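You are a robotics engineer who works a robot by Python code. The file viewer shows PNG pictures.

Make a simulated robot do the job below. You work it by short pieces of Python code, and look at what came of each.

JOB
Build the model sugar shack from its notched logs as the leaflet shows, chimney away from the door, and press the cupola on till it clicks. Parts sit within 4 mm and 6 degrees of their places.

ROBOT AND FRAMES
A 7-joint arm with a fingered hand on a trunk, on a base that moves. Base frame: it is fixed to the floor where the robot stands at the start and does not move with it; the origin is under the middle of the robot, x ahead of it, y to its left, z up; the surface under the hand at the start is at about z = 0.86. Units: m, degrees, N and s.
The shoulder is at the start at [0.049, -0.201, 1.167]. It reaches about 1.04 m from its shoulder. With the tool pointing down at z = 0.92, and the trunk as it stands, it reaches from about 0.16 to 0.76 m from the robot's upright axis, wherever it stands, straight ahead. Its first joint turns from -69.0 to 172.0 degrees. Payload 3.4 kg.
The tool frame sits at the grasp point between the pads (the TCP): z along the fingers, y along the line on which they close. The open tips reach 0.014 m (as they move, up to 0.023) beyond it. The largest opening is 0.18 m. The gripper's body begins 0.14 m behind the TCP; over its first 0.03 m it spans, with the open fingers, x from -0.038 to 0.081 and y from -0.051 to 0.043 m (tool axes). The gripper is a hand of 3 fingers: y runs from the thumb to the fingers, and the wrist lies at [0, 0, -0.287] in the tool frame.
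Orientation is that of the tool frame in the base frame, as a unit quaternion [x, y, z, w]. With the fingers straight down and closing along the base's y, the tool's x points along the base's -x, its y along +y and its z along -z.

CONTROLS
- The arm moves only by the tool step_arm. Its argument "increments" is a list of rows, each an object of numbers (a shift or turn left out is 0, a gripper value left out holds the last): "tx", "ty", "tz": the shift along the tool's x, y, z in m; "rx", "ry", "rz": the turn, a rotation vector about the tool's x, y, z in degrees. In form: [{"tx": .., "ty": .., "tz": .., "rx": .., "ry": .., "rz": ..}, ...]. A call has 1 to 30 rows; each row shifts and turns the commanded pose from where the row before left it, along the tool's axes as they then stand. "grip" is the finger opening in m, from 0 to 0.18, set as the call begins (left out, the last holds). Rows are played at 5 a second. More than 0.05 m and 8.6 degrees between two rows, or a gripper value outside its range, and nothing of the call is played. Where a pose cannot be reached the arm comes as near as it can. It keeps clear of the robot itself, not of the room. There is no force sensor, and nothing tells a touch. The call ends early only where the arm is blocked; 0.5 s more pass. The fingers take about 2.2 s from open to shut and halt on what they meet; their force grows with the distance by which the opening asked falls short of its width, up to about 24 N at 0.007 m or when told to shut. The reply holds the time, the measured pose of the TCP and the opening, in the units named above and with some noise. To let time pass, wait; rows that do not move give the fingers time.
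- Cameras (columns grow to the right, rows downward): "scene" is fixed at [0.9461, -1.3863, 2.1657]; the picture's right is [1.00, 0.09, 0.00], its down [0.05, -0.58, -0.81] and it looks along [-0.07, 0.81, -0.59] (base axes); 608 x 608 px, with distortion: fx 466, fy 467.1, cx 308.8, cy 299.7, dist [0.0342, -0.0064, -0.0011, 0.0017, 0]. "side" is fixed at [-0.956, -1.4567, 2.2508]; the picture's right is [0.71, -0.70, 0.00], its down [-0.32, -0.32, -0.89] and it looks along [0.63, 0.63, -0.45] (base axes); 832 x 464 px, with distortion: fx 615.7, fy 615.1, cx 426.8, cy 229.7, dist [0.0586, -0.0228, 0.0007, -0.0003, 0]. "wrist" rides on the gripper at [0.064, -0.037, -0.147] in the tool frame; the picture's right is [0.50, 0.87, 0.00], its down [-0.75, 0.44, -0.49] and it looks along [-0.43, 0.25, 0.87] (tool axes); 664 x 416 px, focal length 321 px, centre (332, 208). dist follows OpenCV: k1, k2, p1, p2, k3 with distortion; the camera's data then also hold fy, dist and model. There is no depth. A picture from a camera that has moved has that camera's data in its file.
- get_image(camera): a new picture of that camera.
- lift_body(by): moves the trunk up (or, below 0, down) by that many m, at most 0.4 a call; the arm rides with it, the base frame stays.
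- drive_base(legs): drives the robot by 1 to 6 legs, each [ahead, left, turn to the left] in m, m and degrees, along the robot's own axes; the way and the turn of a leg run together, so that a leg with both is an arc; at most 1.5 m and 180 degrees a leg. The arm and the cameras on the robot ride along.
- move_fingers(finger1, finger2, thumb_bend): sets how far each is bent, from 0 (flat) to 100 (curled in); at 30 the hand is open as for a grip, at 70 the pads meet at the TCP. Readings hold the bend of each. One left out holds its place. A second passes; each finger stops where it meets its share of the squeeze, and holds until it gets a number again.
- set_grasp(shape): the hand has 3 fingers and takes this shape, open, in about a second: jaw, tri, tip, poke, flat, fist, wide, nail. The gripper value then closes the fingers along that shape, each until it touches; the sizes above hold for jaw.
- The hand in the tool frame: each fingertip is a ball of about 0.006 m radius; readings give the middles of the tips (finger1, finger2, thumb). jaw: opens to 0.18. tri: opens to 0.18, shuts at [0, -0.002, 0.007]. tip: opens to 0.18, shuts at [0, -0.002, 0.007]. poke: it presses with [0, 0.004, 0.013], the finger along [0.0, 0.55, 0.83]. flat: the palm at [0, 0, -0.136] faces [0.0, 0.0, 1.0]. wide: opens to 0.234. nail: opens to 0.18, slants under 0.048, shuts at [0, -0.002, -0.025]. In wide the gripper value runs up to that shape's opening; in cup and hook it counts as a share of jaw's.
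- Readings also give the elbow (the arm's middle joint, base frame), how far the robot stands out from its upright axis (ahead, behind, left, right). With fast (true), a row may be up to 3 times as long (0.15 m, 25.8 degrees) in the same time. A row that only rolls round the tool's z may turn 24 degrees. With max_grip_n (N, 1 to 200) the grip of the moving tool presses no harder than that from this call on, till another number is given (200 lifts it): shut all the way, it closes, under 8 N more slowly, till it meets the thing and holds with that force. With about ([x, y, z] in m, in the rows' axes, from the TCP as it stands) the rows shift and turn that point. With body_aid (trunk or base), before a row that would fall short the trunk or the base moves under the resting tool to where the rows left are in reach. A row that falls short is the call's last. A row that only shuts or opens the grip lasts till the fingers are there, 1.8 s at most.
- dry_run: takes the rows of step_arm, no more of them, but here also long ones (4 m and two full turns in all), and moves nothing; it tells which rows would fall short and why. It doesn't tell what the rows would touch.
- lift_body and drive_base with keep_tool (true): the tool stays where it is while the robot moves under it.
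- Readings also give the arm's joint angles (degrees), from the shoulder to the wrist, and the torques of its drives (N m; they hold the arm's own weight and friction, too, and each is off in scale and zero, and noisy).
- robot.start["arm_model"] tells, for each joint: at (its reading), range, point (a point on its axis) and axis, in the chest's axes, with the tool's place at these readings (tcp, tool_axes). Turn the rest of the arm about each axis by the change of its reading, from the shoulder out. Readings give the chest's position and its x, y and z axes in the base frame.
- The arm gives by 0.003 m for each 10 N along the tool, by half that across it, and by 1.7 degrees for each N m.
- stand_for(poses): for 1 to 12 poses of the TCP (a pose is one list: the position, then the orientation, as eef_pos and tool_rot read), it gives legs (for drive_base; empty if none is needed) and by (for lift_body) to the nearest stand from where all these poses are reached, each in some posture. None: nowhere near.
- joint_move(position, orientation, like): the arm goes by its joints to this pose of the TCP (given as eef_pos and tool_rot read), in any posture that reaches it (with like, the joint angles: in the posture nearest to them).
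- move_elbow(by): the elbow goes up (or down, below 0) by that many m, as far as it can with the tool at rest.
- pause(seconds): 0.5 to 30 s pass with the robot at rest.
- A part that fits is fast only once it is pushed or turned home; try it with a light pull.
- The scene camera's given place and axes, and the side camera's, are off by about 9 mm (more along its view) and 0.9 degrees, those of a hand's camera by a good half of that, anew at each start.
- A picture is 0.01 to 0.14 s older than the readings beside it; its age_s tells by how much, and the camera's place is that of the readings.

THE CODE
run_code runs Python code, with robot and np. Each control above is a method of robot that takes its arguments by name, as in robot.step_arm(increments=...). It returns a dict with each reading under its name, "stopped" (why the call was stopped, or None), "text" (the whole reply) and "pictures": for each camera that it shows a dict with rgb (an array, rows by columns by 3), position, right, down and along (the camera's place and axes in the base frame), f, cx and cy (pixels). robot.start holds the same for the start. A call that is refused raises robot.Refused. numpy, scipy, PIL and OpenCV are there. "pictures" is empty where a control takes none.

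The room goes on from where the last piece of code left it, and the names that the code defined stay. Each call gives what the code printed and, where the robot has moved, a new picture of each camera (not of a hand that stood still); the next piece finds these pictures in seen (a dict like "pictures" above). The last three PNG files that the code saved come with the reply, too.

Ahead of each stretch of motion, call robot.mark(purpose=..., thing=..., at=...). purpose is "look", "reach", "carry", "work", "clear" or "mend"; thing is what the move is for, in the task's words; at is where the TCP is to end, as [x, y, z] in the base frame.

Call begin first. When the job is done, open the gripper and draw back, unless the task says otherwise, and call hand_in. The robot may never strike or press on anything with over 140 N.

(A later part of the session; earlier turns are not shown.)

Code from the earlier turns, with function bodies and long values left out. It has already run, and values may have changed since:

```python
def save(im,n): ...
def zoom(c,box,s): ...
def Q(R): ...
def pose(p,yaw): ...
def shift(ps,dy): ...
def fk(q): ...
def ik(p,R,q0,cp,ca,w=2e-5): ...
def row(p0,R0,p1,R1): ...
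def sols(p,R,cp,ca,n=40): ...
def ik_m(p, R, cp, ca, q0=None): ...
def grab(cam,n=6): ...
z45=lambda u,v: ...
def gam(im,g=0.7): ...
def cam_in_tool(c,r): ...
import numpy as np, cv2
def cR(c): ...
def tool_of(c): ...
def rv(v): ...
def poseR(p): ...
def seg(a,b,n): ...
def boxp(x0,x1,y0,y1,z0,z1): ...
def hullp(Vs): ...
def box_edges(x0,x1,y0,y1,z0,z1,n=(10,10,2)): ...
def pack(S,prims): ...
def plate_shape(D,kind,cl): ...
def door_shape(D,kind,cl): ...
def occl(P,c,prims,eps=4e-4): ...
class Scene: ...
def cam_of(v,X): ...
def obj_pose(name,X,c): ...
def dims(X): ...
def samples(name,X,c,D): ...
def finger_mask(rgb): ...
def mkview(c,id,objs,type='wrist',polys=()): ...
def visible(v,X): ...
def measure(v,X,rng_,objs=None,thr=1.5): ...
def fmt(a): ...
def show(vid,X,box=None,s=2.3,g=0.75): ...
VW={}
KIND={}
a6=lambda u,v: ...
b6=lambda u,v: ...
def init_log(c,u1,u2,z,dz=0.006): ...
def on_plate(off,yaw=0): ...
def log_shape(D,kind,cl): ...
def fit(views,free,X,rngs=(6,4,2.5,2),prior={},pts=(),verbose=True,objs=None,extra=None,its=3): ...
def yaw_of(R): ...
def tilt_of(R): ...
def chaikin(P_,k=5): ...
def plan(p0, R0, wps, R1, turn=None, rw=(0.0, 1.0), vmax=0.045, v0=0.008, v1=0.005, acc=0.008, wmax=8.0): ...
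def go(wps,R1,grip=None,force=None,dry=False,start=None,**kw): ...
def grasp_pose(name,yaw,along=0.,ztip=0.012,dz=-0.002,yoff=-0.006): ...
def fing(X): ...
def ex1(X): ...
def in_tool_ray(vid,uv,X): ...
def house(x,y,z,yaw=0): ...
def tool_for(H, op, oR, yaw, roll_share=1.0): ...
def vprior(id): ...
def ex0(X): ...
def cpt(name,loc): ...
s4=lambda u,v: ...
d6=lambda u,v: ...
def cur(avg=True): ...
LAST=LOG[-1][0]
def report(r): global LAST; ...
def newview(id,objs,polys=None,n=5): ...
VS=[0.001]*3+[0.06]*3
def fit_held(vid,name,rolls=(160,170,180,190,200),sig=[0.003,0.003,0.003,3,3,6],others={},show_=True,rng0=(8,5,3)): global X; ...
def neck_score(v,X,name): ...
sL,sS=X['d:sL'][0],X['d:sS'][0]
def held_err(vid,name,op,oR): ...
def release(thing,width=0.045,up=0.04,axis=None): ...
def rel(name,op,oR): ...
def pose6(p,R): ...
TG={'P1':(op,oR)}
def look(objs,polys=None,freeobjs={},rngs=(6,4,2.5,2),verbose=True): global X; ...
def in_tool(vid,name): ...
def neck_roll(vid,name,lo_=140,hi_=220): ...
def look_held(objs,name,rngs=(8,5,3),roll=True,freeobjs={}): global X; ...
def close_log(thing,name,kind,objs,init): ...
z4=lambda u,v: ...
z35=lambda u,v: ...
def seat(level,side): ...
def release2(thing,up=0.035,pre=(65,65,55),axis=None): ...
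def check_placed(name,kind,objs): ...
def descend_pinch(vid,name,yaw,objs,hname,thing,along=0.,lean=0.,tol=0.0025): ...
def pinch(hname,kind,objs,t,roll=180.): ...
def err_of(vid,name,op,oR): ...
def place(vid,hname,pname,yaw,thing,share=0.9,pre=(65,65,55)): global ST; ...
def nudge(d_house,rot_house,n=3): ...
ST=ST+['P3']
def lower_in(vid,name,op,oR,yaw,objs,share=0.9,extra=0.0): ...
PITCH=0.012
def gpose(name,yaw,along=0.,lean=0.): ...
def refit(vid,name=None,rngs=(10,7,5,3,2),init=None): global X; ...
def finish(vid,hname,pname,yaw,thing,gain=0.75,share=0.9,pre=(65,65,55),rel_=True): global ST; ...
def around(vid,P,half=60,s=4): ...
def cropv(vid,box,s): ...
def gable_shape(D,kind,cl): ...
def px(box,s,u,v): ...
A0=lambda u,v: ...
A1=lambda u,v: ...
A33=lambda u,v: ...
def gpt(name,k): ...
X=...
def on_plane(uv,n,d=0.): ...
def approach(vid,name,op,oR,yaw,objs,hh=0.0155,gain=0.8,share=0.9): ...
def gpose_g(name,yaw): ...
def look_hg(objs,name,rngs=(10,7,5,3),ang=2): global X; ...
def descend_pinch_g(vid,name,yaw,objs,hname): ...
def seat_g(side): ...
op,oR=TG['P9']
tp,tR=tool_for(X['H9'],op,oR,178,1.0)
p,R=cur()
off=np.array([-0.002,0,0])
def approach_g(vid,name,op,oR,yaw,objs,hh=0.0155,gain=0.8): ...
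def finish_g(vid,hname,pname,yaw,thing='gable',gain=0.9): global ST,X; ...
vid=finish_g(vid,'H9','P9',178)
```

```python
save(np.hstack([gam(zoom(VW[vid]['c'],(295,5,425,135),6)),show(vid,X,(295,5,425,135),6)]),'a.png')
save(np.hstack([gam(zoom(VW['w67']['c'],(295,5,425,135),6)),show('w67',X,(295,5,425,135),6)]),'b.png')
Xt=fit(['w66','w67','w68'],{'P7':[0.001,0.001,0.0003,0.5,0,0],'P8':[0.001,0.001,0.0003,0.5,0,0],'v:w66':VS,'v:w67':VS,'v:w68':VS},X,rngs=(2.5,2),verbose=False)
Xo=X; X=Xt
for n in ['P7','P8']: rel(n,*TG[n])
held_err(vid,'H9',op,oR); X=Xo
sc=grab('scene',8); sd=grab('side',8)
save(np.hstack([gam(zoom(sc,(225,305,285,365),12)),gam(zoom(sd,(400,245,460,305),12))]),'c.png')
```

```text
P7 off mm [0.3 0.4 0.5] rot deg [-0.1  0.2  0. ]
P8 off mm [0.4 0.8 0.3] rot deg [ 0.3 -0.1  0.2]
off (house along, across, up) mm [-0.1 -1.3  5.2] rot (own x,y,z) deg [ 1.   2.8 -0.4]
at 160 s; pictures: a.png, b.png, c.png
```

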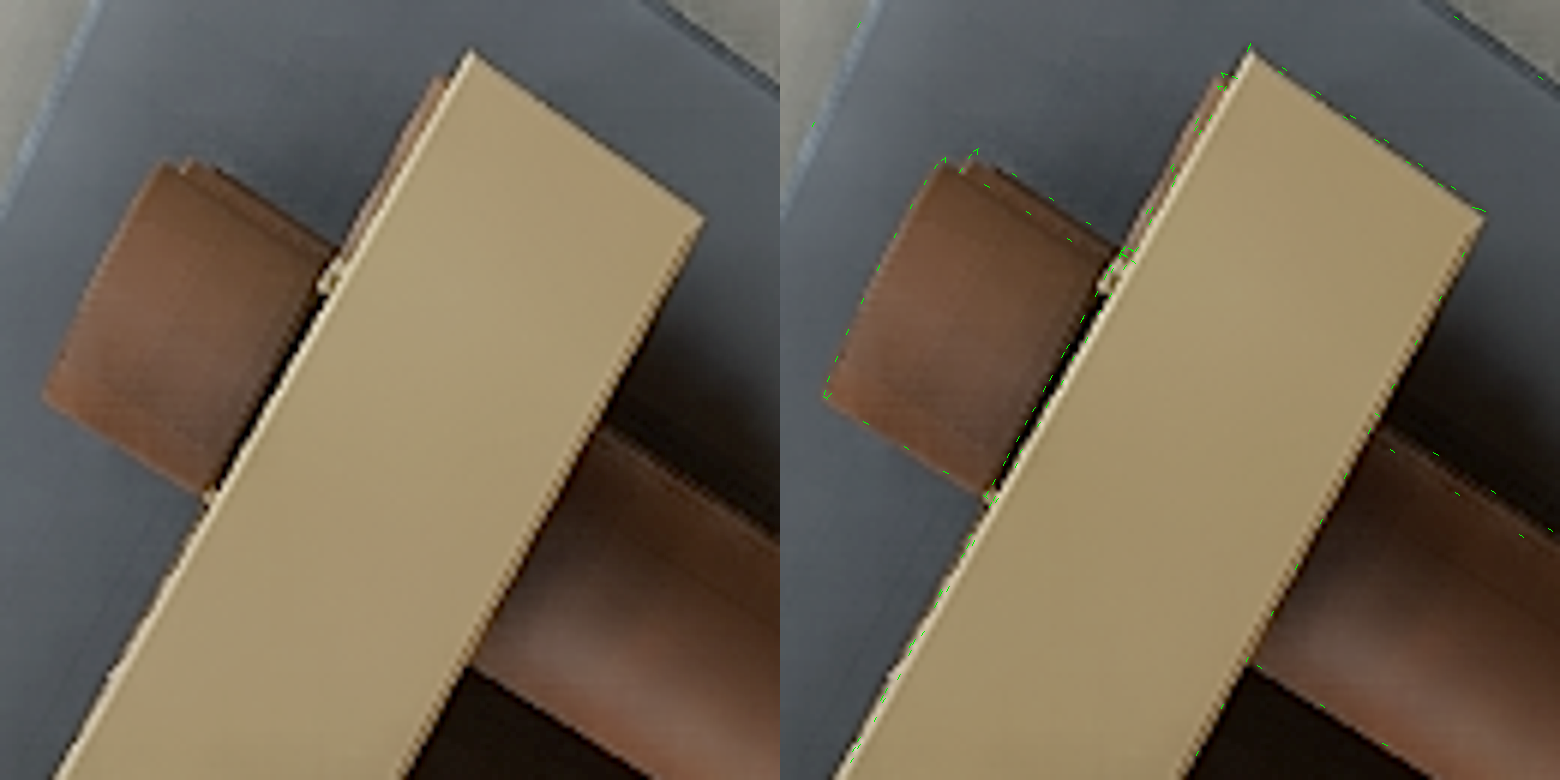

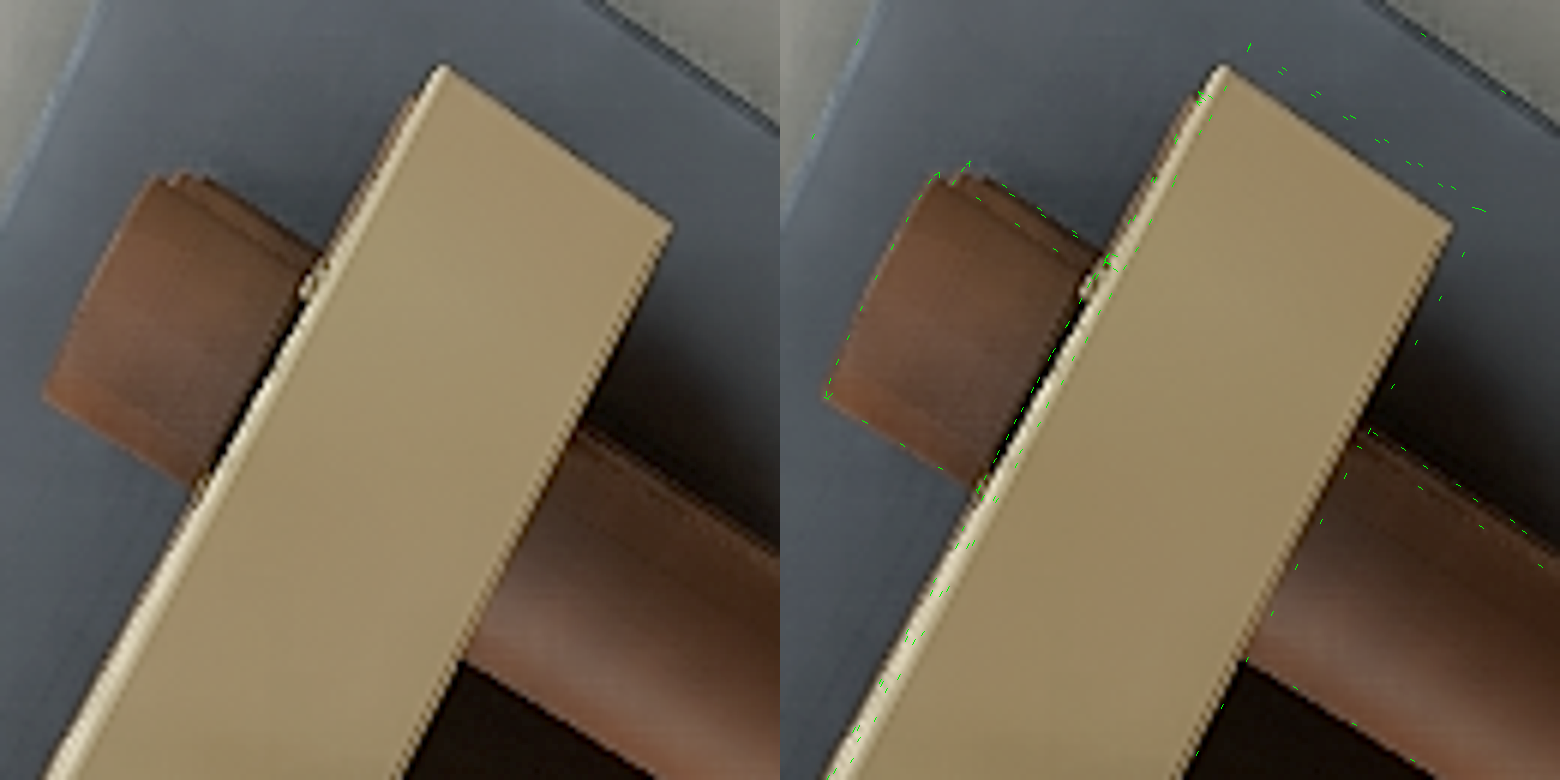

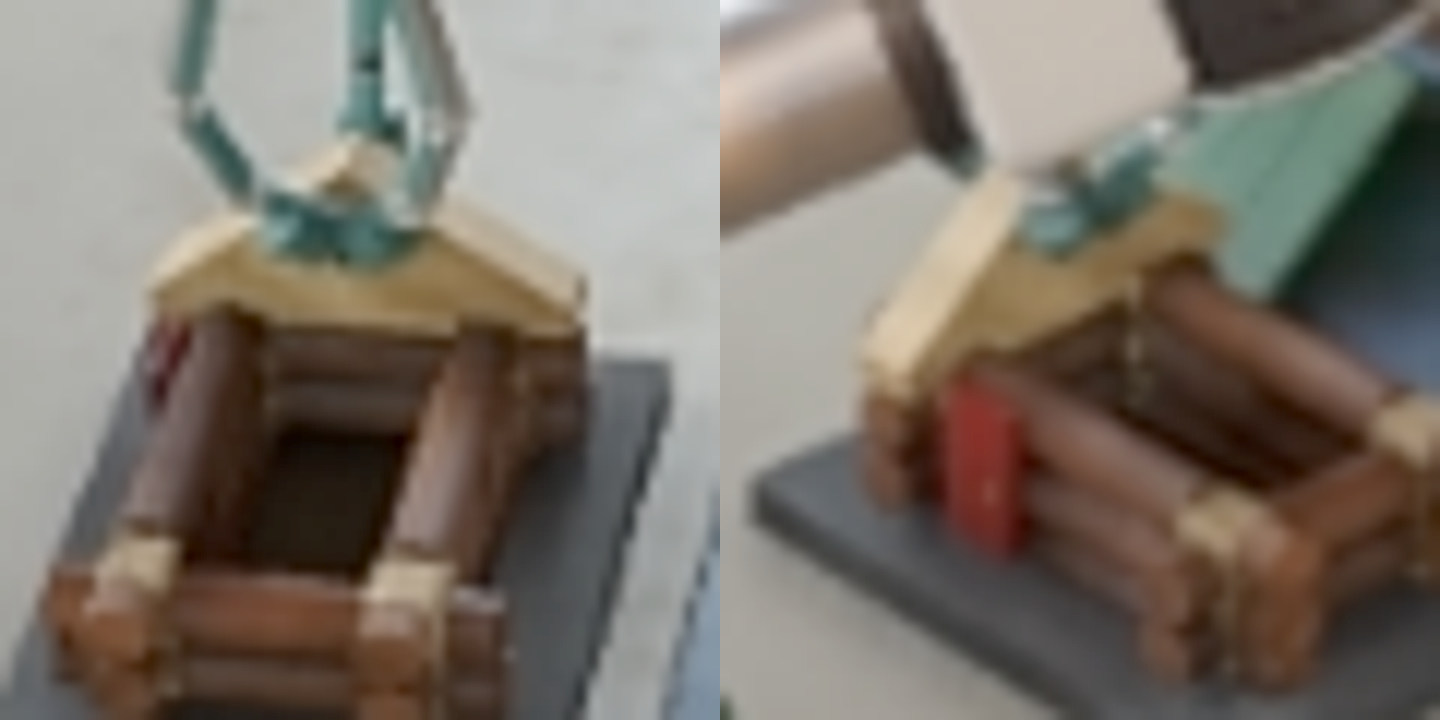

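```python
def nudges(steps):
    # steps: list of (shift in house axes, turn in house axes, rows)
    Rh=poseR(X['plate']); p,R=cur(); rows=[]
    for d,ro,n in steps:
        for i in range(n):
            p1=p+Rh@np.array(d)/n; R1=Rh@rv(np.array(ro,float)/n)@Rh.T@R; rows.append(row(p,R,p1,R1)); p,R=p1,R1
    r=robot.step_arm(increments=rows); report(r); return r
robot.mark(purpose='mend',thing='gable',at=tool_for(X['H9'],op,oR,178,1.0)[0].tolist())
nudges([((0.0004,0.0002,0.0012),(0,0,0.3),1),((0.0011,0.0002,0),(0,0,0.5),3)])
vid=look_hg(ST,'H9'); held_err(vid,'H9',op,oR); save(show(vid,X),'a.png'); save(gam(zoom(VW[vid]['c'],(295,5,425,135),6)),'b.png')
```

```text
t 161.0 stopped None tcp [0.5752 0.0798 0.9945] yaw 178.84 tilt [ 3.78 -0.13] grip 0.0169
  tips [[0.0046, 0.0034, 0.006], [-0.0048, 0.0027, 0.0062], [0.0001, -0.028, 0.0079]] q [123.1, 36.1, -114.8, 87.2, -65.3, 81.1, -44.1] tau [21.67, -3.03, 9.61, -1.81, 1.47, 0.07, 0.07]
w69 F:4/1.23 B:1/0.42 plate:37/0.65 door:3/0.19 P2:25/0.43 P3:24/0.78 P4:14/0.57 P5:10/1.44 P6:59/0.30 P7:71/0.44 P8:98/0.38 H9:115/0.23
v:w69 [0.0030 -0.0003 0.0011 0.03 0.06 -0.08] +- [0.0001 0.0001 0.0002 0.05 0.05 0.03]
H9 [-0.0000 -0.0109 0.0368 0.27 0.44 175.40] +- [0.0002 0.0001 0.0003 0.06 0.14 0.16]
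off (house along, across, up) mm [0.9 0.9 2.8] rot (own x,y,z) deg [0.8 0.4 0.1]
at 161 s; pictures: scene, wrist, side, a.png, b.png
```

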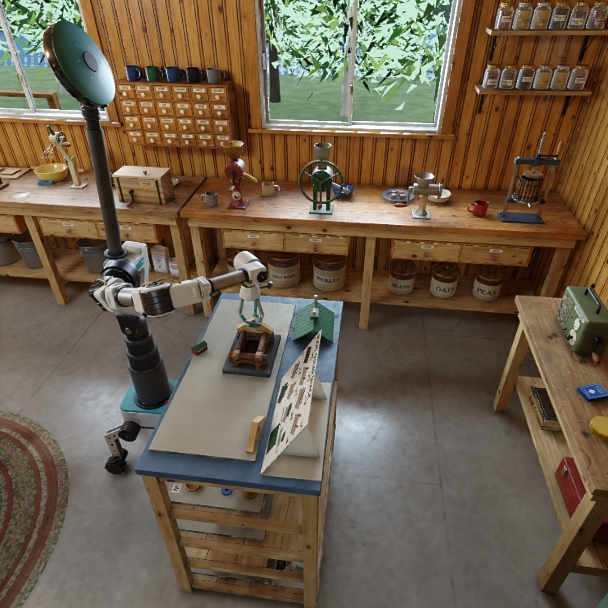

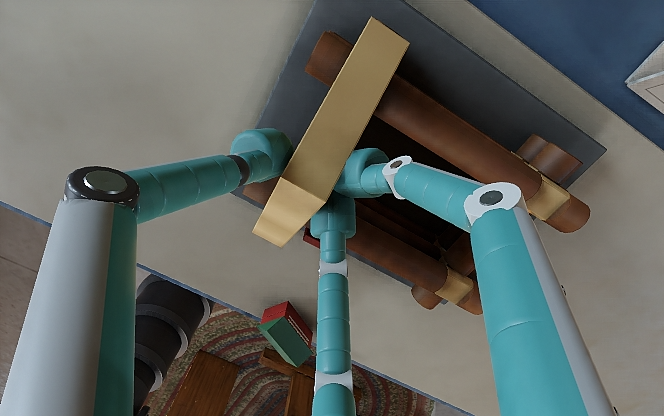

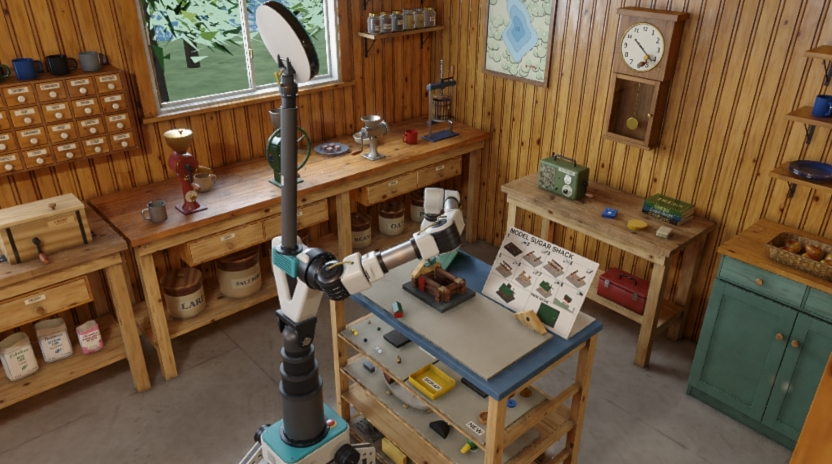

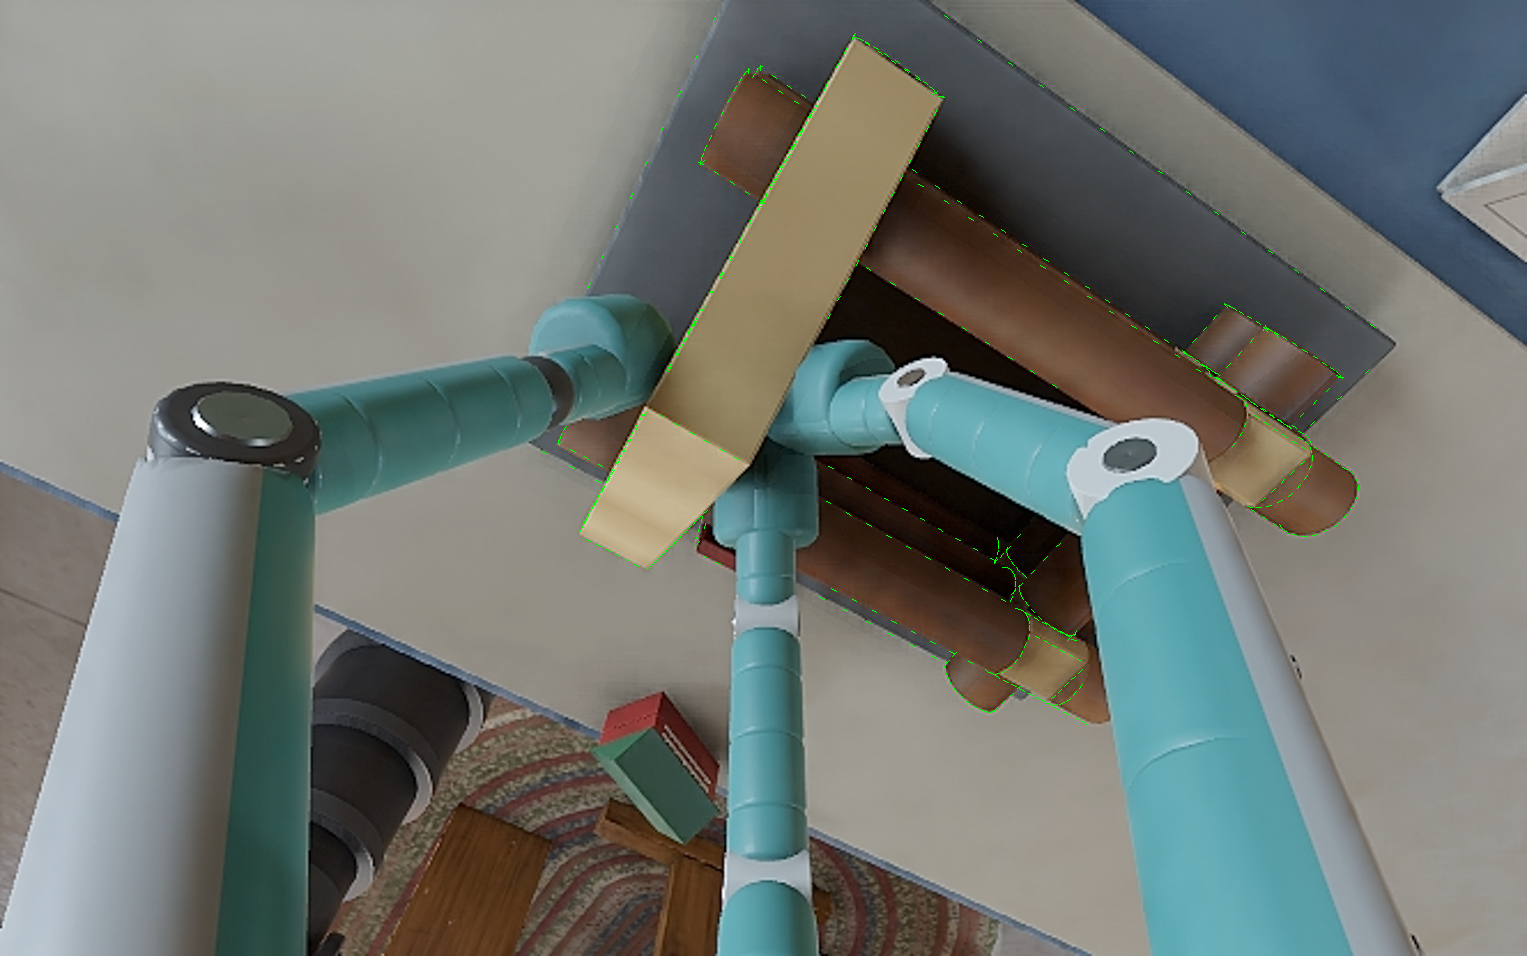

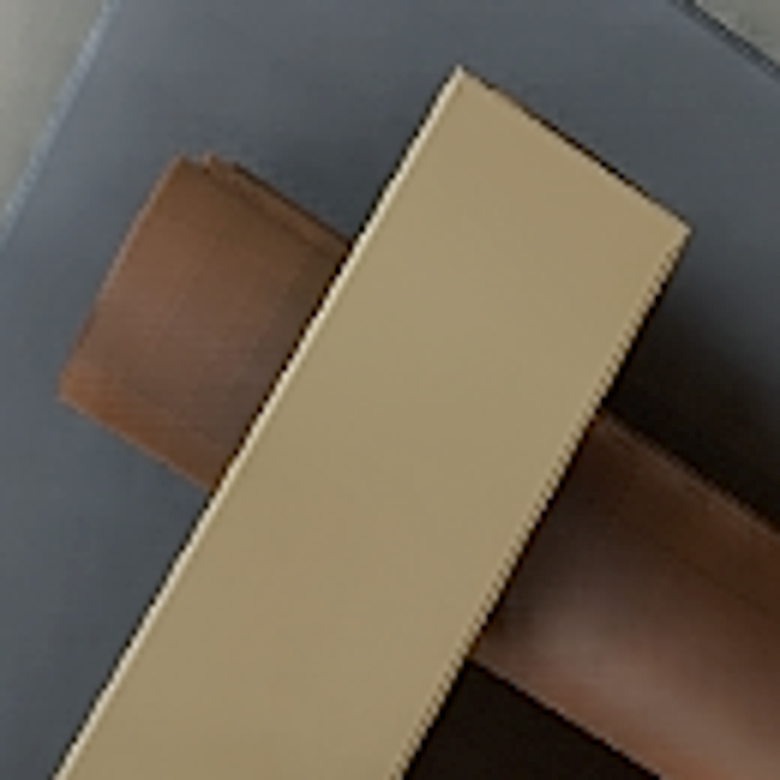

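```python
robot.mark(purpose='carry',thing='gable',at=tool_for(X['H9'],op,oR,178,1.0)[0].tolist())
nudges([((-0.0006,-0.0004,-0.0018),(0,0,0),2)])
vid=look_hg(ST,'H9'); held_err(vid,'H9',op,oR); e,a=err_of(vid,'H9',op,oR)
if e[2]<0.003 and abs(a[1])<1:
    release2('gable',up=0.042,axis=[0,0,1]); vid=check_placed('P9','gable',ST); ST=ST+['P9']; save(show(vid,X),'b.png')
```

```text
t 161.6 stopped None tcp [0.5752 0.0797 0.9943] yaw 178.87 tilt [ 3.78 -0.13] grip 0.0169
  tips [[0.0046, 0.0034, 0.006], [-0.0049, 0.0022, 0.0057], [0.0001, -0.028, 0.0079]] q [123.0, 36.1, -114.8, 87.2, -65.4, 81.1, -44.1] tau [20.36, -2.39, 8.9, -2.25, 1.31, -0.06, -0.02]
w70 F:6/1.04 plate:37/0.75 door:3/0.18 P2:24/0.43 P3:22/0.83 P4:13/0.54 P5:11/1.39 P6:58/0.54 P7:89/0.57 P8:98/0.40 H9:128/0.19
v:w70 [0.0032 -0.0006 0.0005 0.03 0.05 -0.07] +- [0.0001 0.0001 0.0002 0.06 0.05 0.04]
H9 [-0.0003 -0.0111 0.0368 0.10 -0.03 175.67] +- [0.0002 0.0001 0.0003 0.06 0.14 0.12]
off (house along, across, up) mm [0.6 0.9 2. ] rot (own x,y,z) deg [ 0.5 -0.   0.3]
t 164.1 stopped None tcp [0.5763 0.079  1.0356] yaw 178.81 tilt [ 3.62 -0.18] grip 0.0363
  tips [[0.0142, 0.0089, 0.0081], [-0.0152, 0.0098, 0.0068], [-0.0005, -0.0394, 0.0071]] q [125.4, 35.7, -112.9, 84.8, -63.5, 85.4, -45.2] tau [22.73, -2.71, 9.69, -2.76, 1.19, -0.09, 0.11]
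w71 F:11/0.16 plate:40/0.67 door:2/0.28 P2:24/0.42 P3:22/0.91 P4:27/0.41 P5:9/0.47 P6:64/0.39 P7:110/0.38 P8:71/0.43 P9:144/0.09
v:w71 [0.0031 -0.0013 0.0001 0.00 0.02 -0.07] +- [0.0001 0.0001 0.0002 0.06 0.05 0.04]
P9 [0.5784 0.0926 0.9587 178.68 -0.03 0.10] +- [0.0004 0.0001 0.0007 0.07 0.20 0.13]
P9 off mm [0.5 0.4 2.2] rot deg [ 0.1 -0.   0.3]
at 164 s; pictures: scene, wrist, side, b.png
```

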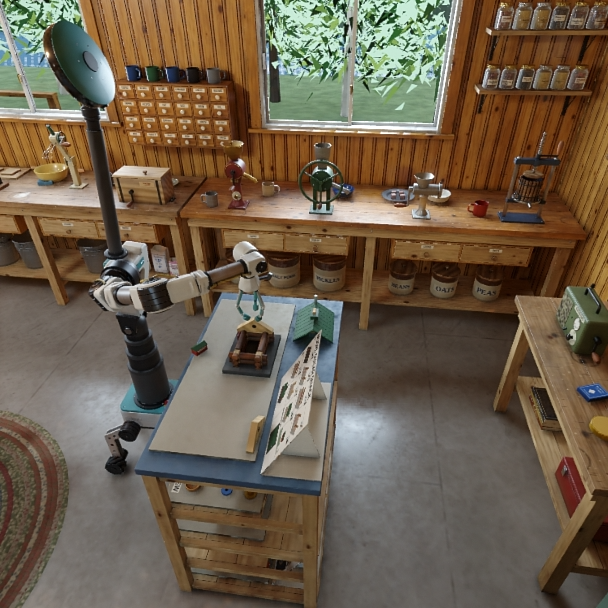

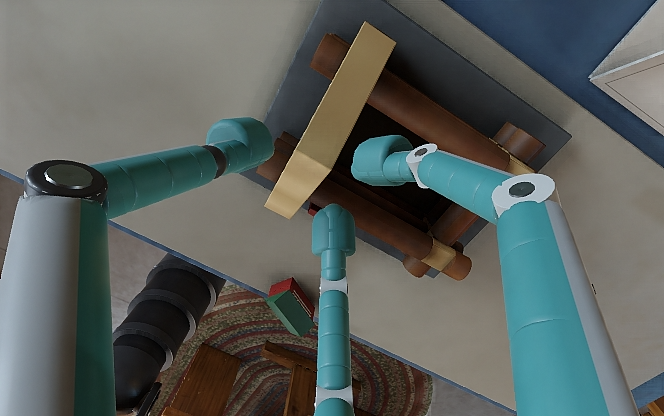

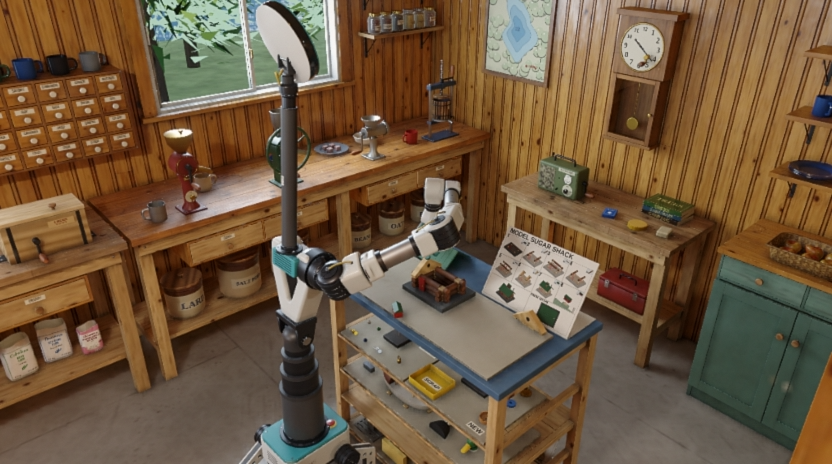

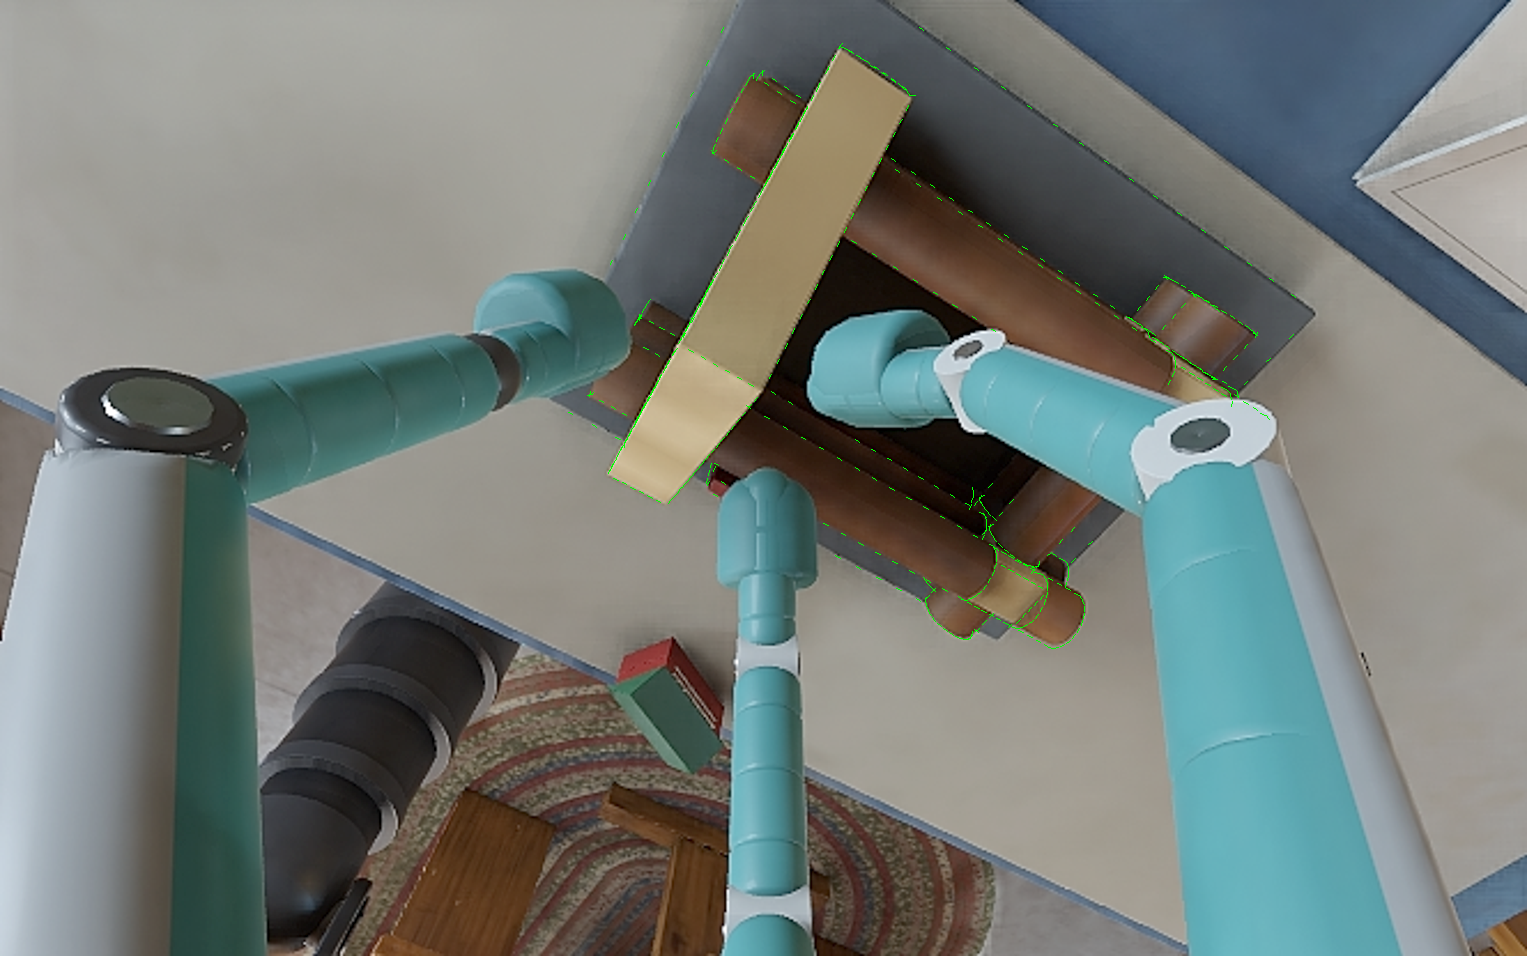

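```python
gp,gR=gpose_g('G2',88); p,R=cur(); off=np.array([-0.002,0.002,0])
robot.mark(purpose='reach',thing='gable',at=gp.tolist())
r=go([p+[0,-0.01,0.022],[0.59,-0.05,1.055],[0.635,-0.29,1.02],gp+off+[0,0.005,0.06],gp+off+[0,0,0.033]],gR,rw=(0.12,0.85),v0=0.01,v1=0.006,acc=0.005)
vid=look(['G2','plate'],freeobjs={'G2':[0.001,0.001,0.0003,1,0,0]},rngs=(12,8,5,3,2)); in_tool(vid,'G2'); save(show(vid,X),'a.png')
```

```text
22 rows
t 169.2 stopped None tcp [ 0.6567 -0.3698  0.9621] yaw 84.88 tilt [0.02 0.04] grip 0.0363
  tips [[0.0142, 0.0089, 0.0081], [-0.0152, 0.0098, 0.0068], [-0.0005, -0.0394, 0.0071]] q [116.3, 50.6, -124.3, 36.8, -68.3, 89.7, -12.7] tau [22.1, -5.62, 6.48, -2.59, 1.08, -0.12, 0.09]
w72 G2:124/0.13 plate:24/0.40
v:w72 [0.0014 -0.0017 0.0000 -0.03 -0.01 -0.01] +- [0.0005 0.0006 0.0003 0.05 0.05 0.06]
G2 [0.6667 -0.3739 0.8883 84.46 0.00 0.00] +- [0.0005 0.0005 0.0003 0.09 0.00 0.00]
G2 in tool [ 0.002  -0.0086  0.0738] yaw 0.4
at 169 s; pictures: scene, wrist, side, a.png
```

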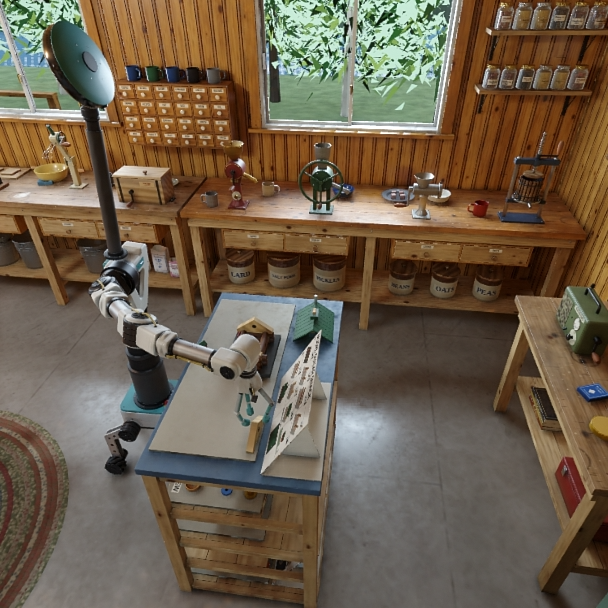

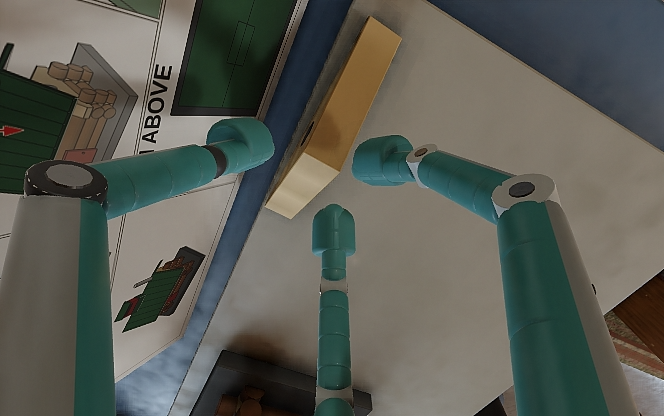

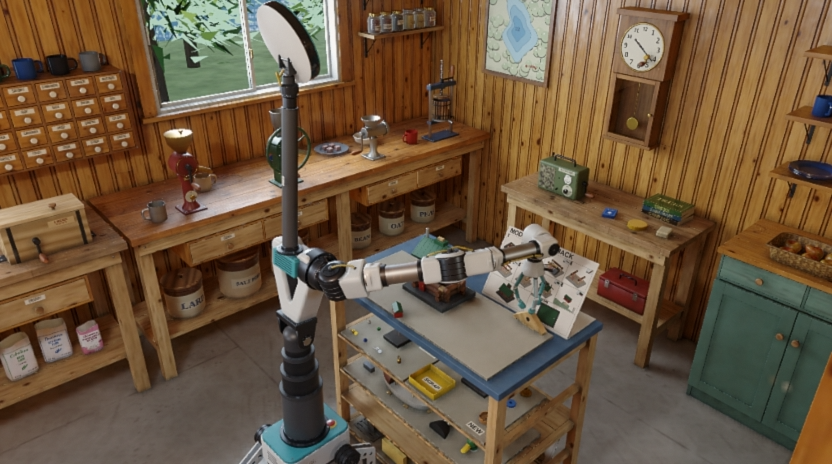

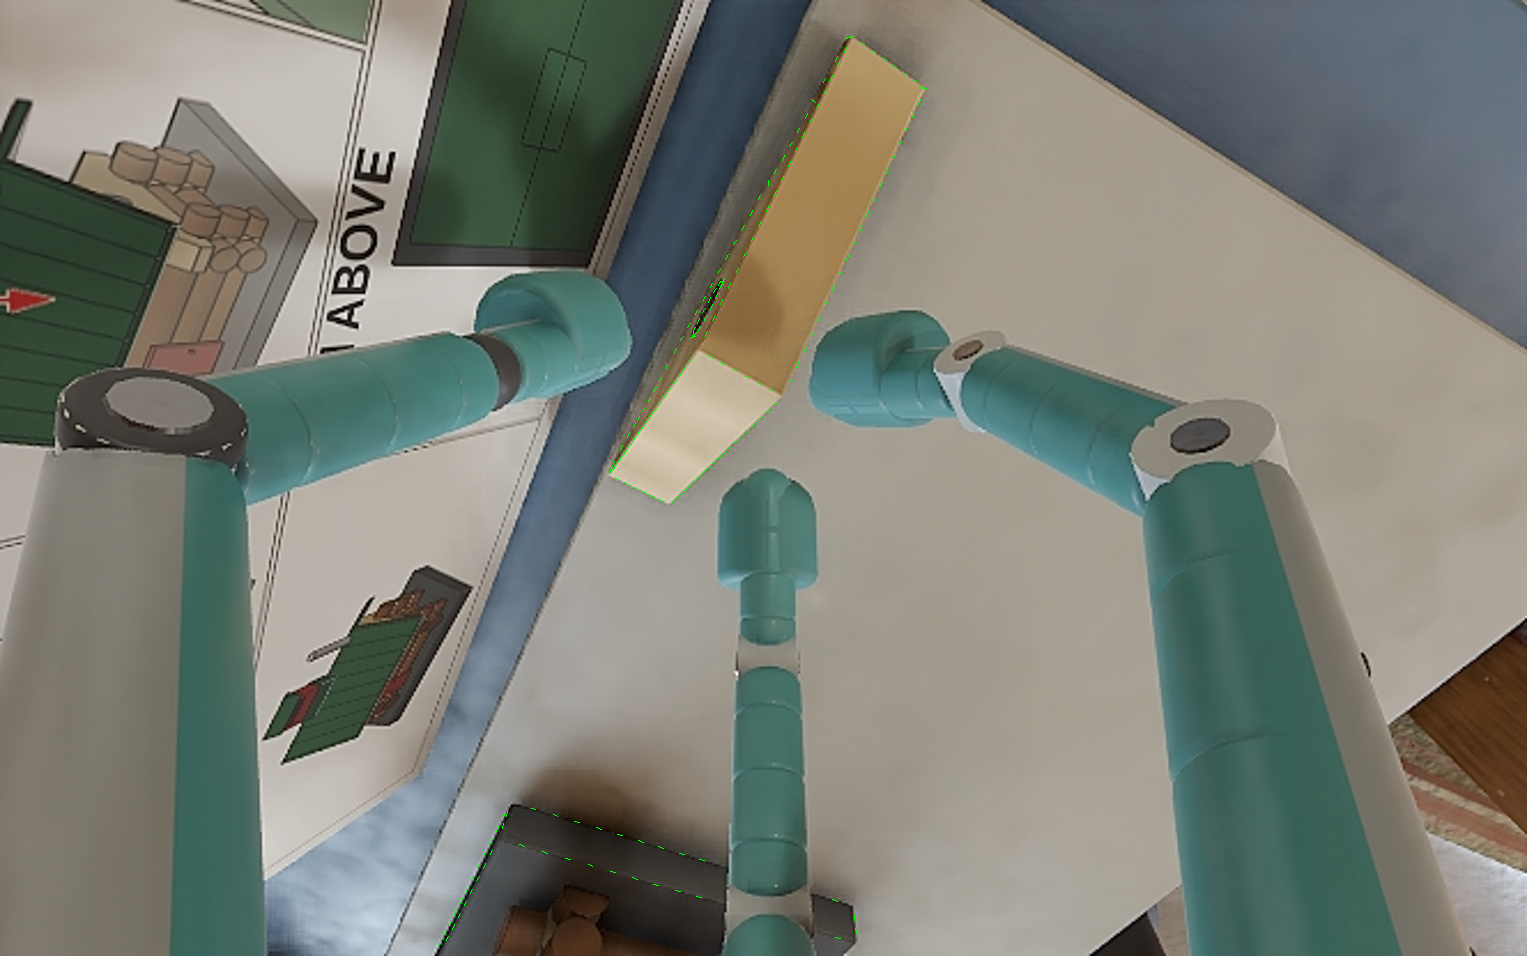

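```python
vid=descend_pinch_g(vid,'G2',88,['plate'],'H10')
```

```text
6 rows
t 171.7 stopped None tcp [ 0.6527 -0.3734  0.9314] yaw 84.44 tilt [0.02 0.1 ] grip 0.0363
  tips [[0.0142, 0.0089, 0.0081], [-0.0152, 0.0098, 0.0068], [-0.0005, -0.0394, 0.0071]] q [113.9, 52.2, -123.8, 38.9, -68.5, 86.8, -11.6] tau [22.04, -5.03, 6.91, -2.88, 1.04, -0.06, 0.13]
w73 plate:15/0.29 G2:120/0.11
v:w73 [-0.0002 -0.0012 -0.0020 -0.02 0.02 -0.00] +- [0.0009 0.0007 0.0003 0.05 0.05 0.06]
G2 [0.6654 -0.3737 0.8884 84.50 0.00 0.00] +- [0.0009 0.0007 0.0003 0.09 0.00 0.00]
G2 in tool [-0.0012 -0.0121  0.0415] yaw -0.1
t 173.0 stopped None tcp [ 0.6528 -0.3733  0.9315] yaw 84.44 tilt [0.03 0.09] grip 0.0169
  tips [[0.0048, 0.0037, 0.0066], [-0.0048, 0.0042, 0.0073], [0.0, -0.0282, 0.0074]] q [113.9, 52.2, -123.8, 38.9, -68.5, 86.8, -11.6] tau [21.53, -5.1, 6.76, -2.58, 1.11, -0.1, 0.08]
[70.0, 70.0, 61.0]
w74 plate:15/0.27 H10:103/0.11
v:w74 [-0.0008 -0.0014 -0.0015 -0.02 -0.00 0.00] +- [0.0010 0.0009 0.0006 0.06 0.06 0.06]
H10 [-0.0014 -0.0116 0.0418 0.18 -0.10 179.56] +- [0.0001 0.0001 0.0002 0.07 0.13 0.15]
at 173 s; pictures: scene, wrist, side, a.png
```

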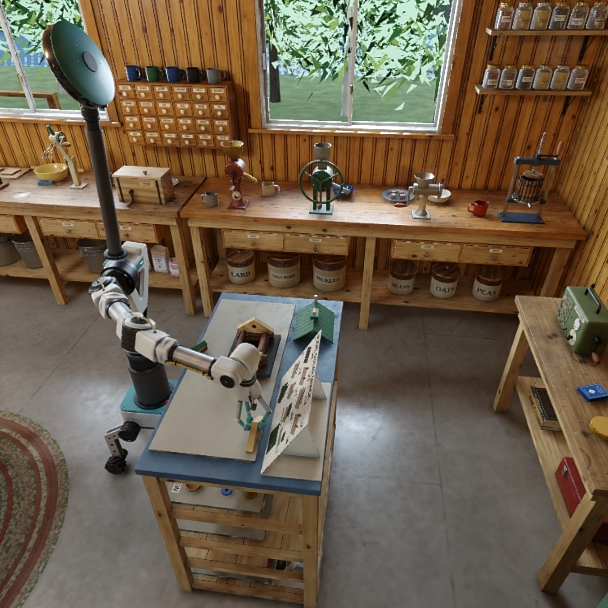

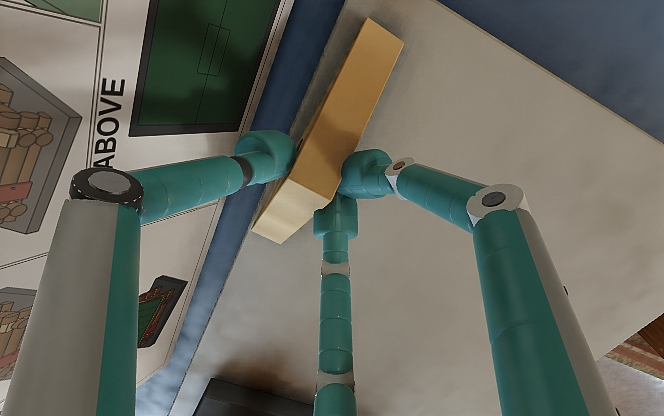

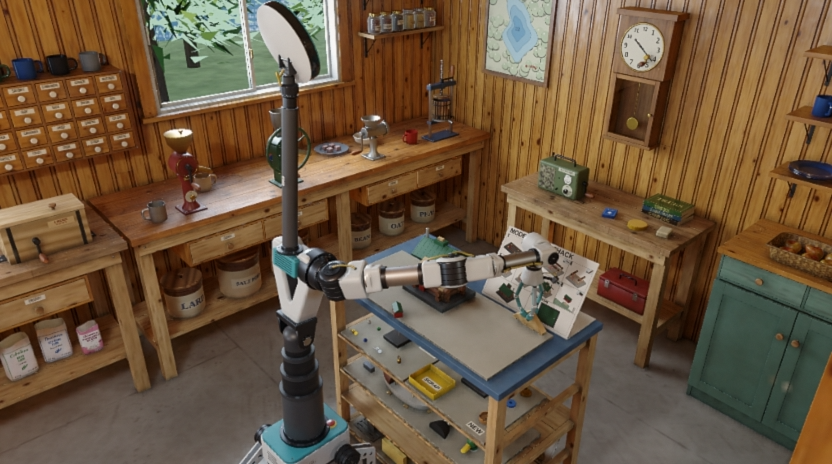

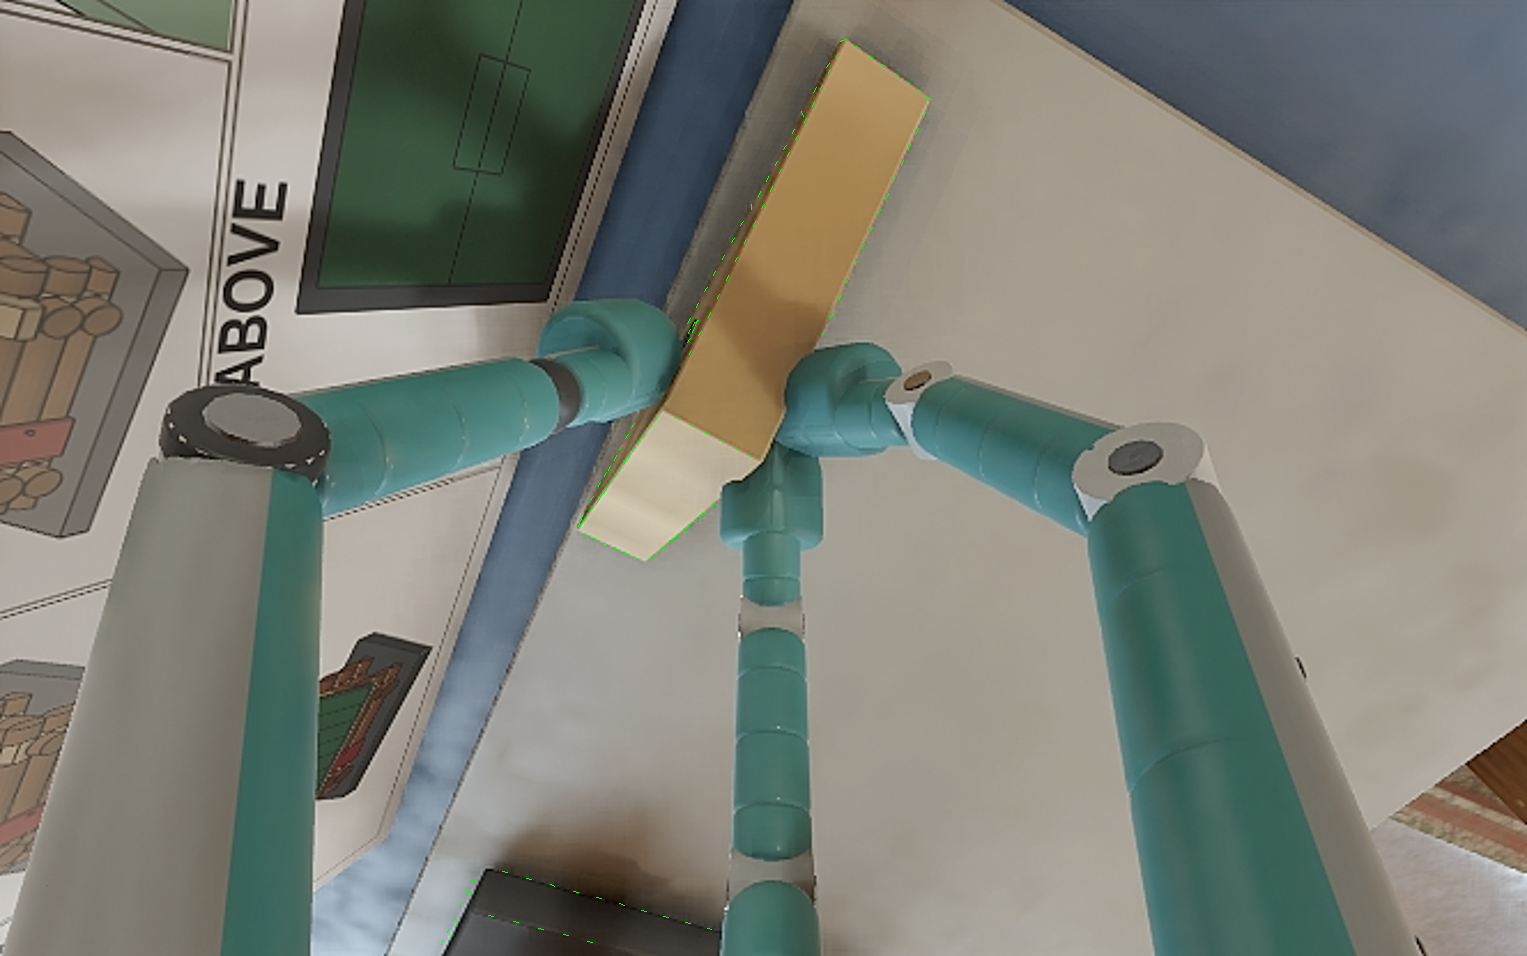

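```python
TG['P10']=house(-sL+0.0006,0.0007,0.0005+PITCH*5+0.002,90.15); op,oR=TG['P10']
Hh=X['H10'].copy(); Hh[5]=177.8
tp,tR=tool_for(Hh,op,oR,-2,1.0); p,R=cur(); print(p,tp,yaw_of(tR),tilt_of(tR))
robot.mark(purpose='carry',thing='gable',at=tp.tolist())
off=np.array([-0.002,0.001,0])
r=go([p+[-0.004,0,0.06],[0.625,-0.31,1.04],[tp[0]+0.005,tp[1]-0.06,1.062],tp+off+[0,0.0,0.056],tp+off+[0,0.0,0.026]],tR,rw=(0.18,0.86),v0=0.004,v1=0.005,acc=0.005)
vid=look_hg(ST,'H10',rngs=(12,8,5,3)); held_err(vid,'H10',op,oR); save(show(vid,X),'a.png')
```

```text
[ 0.6527814  -0.37333939  0.93153987] [ 0.57365725 -0.03497366  0.99986611] -1.286343925698352 [-2.2   0.16]
21 rows
t 178.6 stopped None tcp [ 0.571  -0.0303  1.025 ] yaw -1.34 tilt [-2.27 -0.28] grip 0.0168
  tips [[0.005, 0.0034, 0.0066], [-0.0054, 0.0034, 0.0065], [0.0, -0.0282, 0.0074]] q [131.2, 43.4, -121.5, 87.5, -67.1, 87.5, 127.7] tau [21.29, -5.11, 9.42, -3.2, 0.99, -0.14, 0.1]
w75 F:5/0.84 plate:33/0.58 door:39/0.17 P1:16/0.20 P2:8/0.38 P3:10/0.46 P4:6/0.42 P5:25/0.97 P6:14/0.60 P7:55/0.53 P8:29/0.30 P9:80/0.82 H10:99/0.19
v:w75 [0.0017 -0.0011 0.0005 0.03 0.02 -0.10] +- [0.0001 0.0001 0.0002 0.06 0.05 0.04]
H10 [-0.0008 -0.0123 0.0416 -0.13 0.83 179.04] +- [0.0001 0.0001 0.0003 0.08 0.16 0.18]
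off (house along, across, up) mm [ 2.9  1.7 26. ] rot (own x,y,z) deg [ 1.3 -0.5  0.1]
at 179 s; pictures: scene, wrist, side, a.png
```

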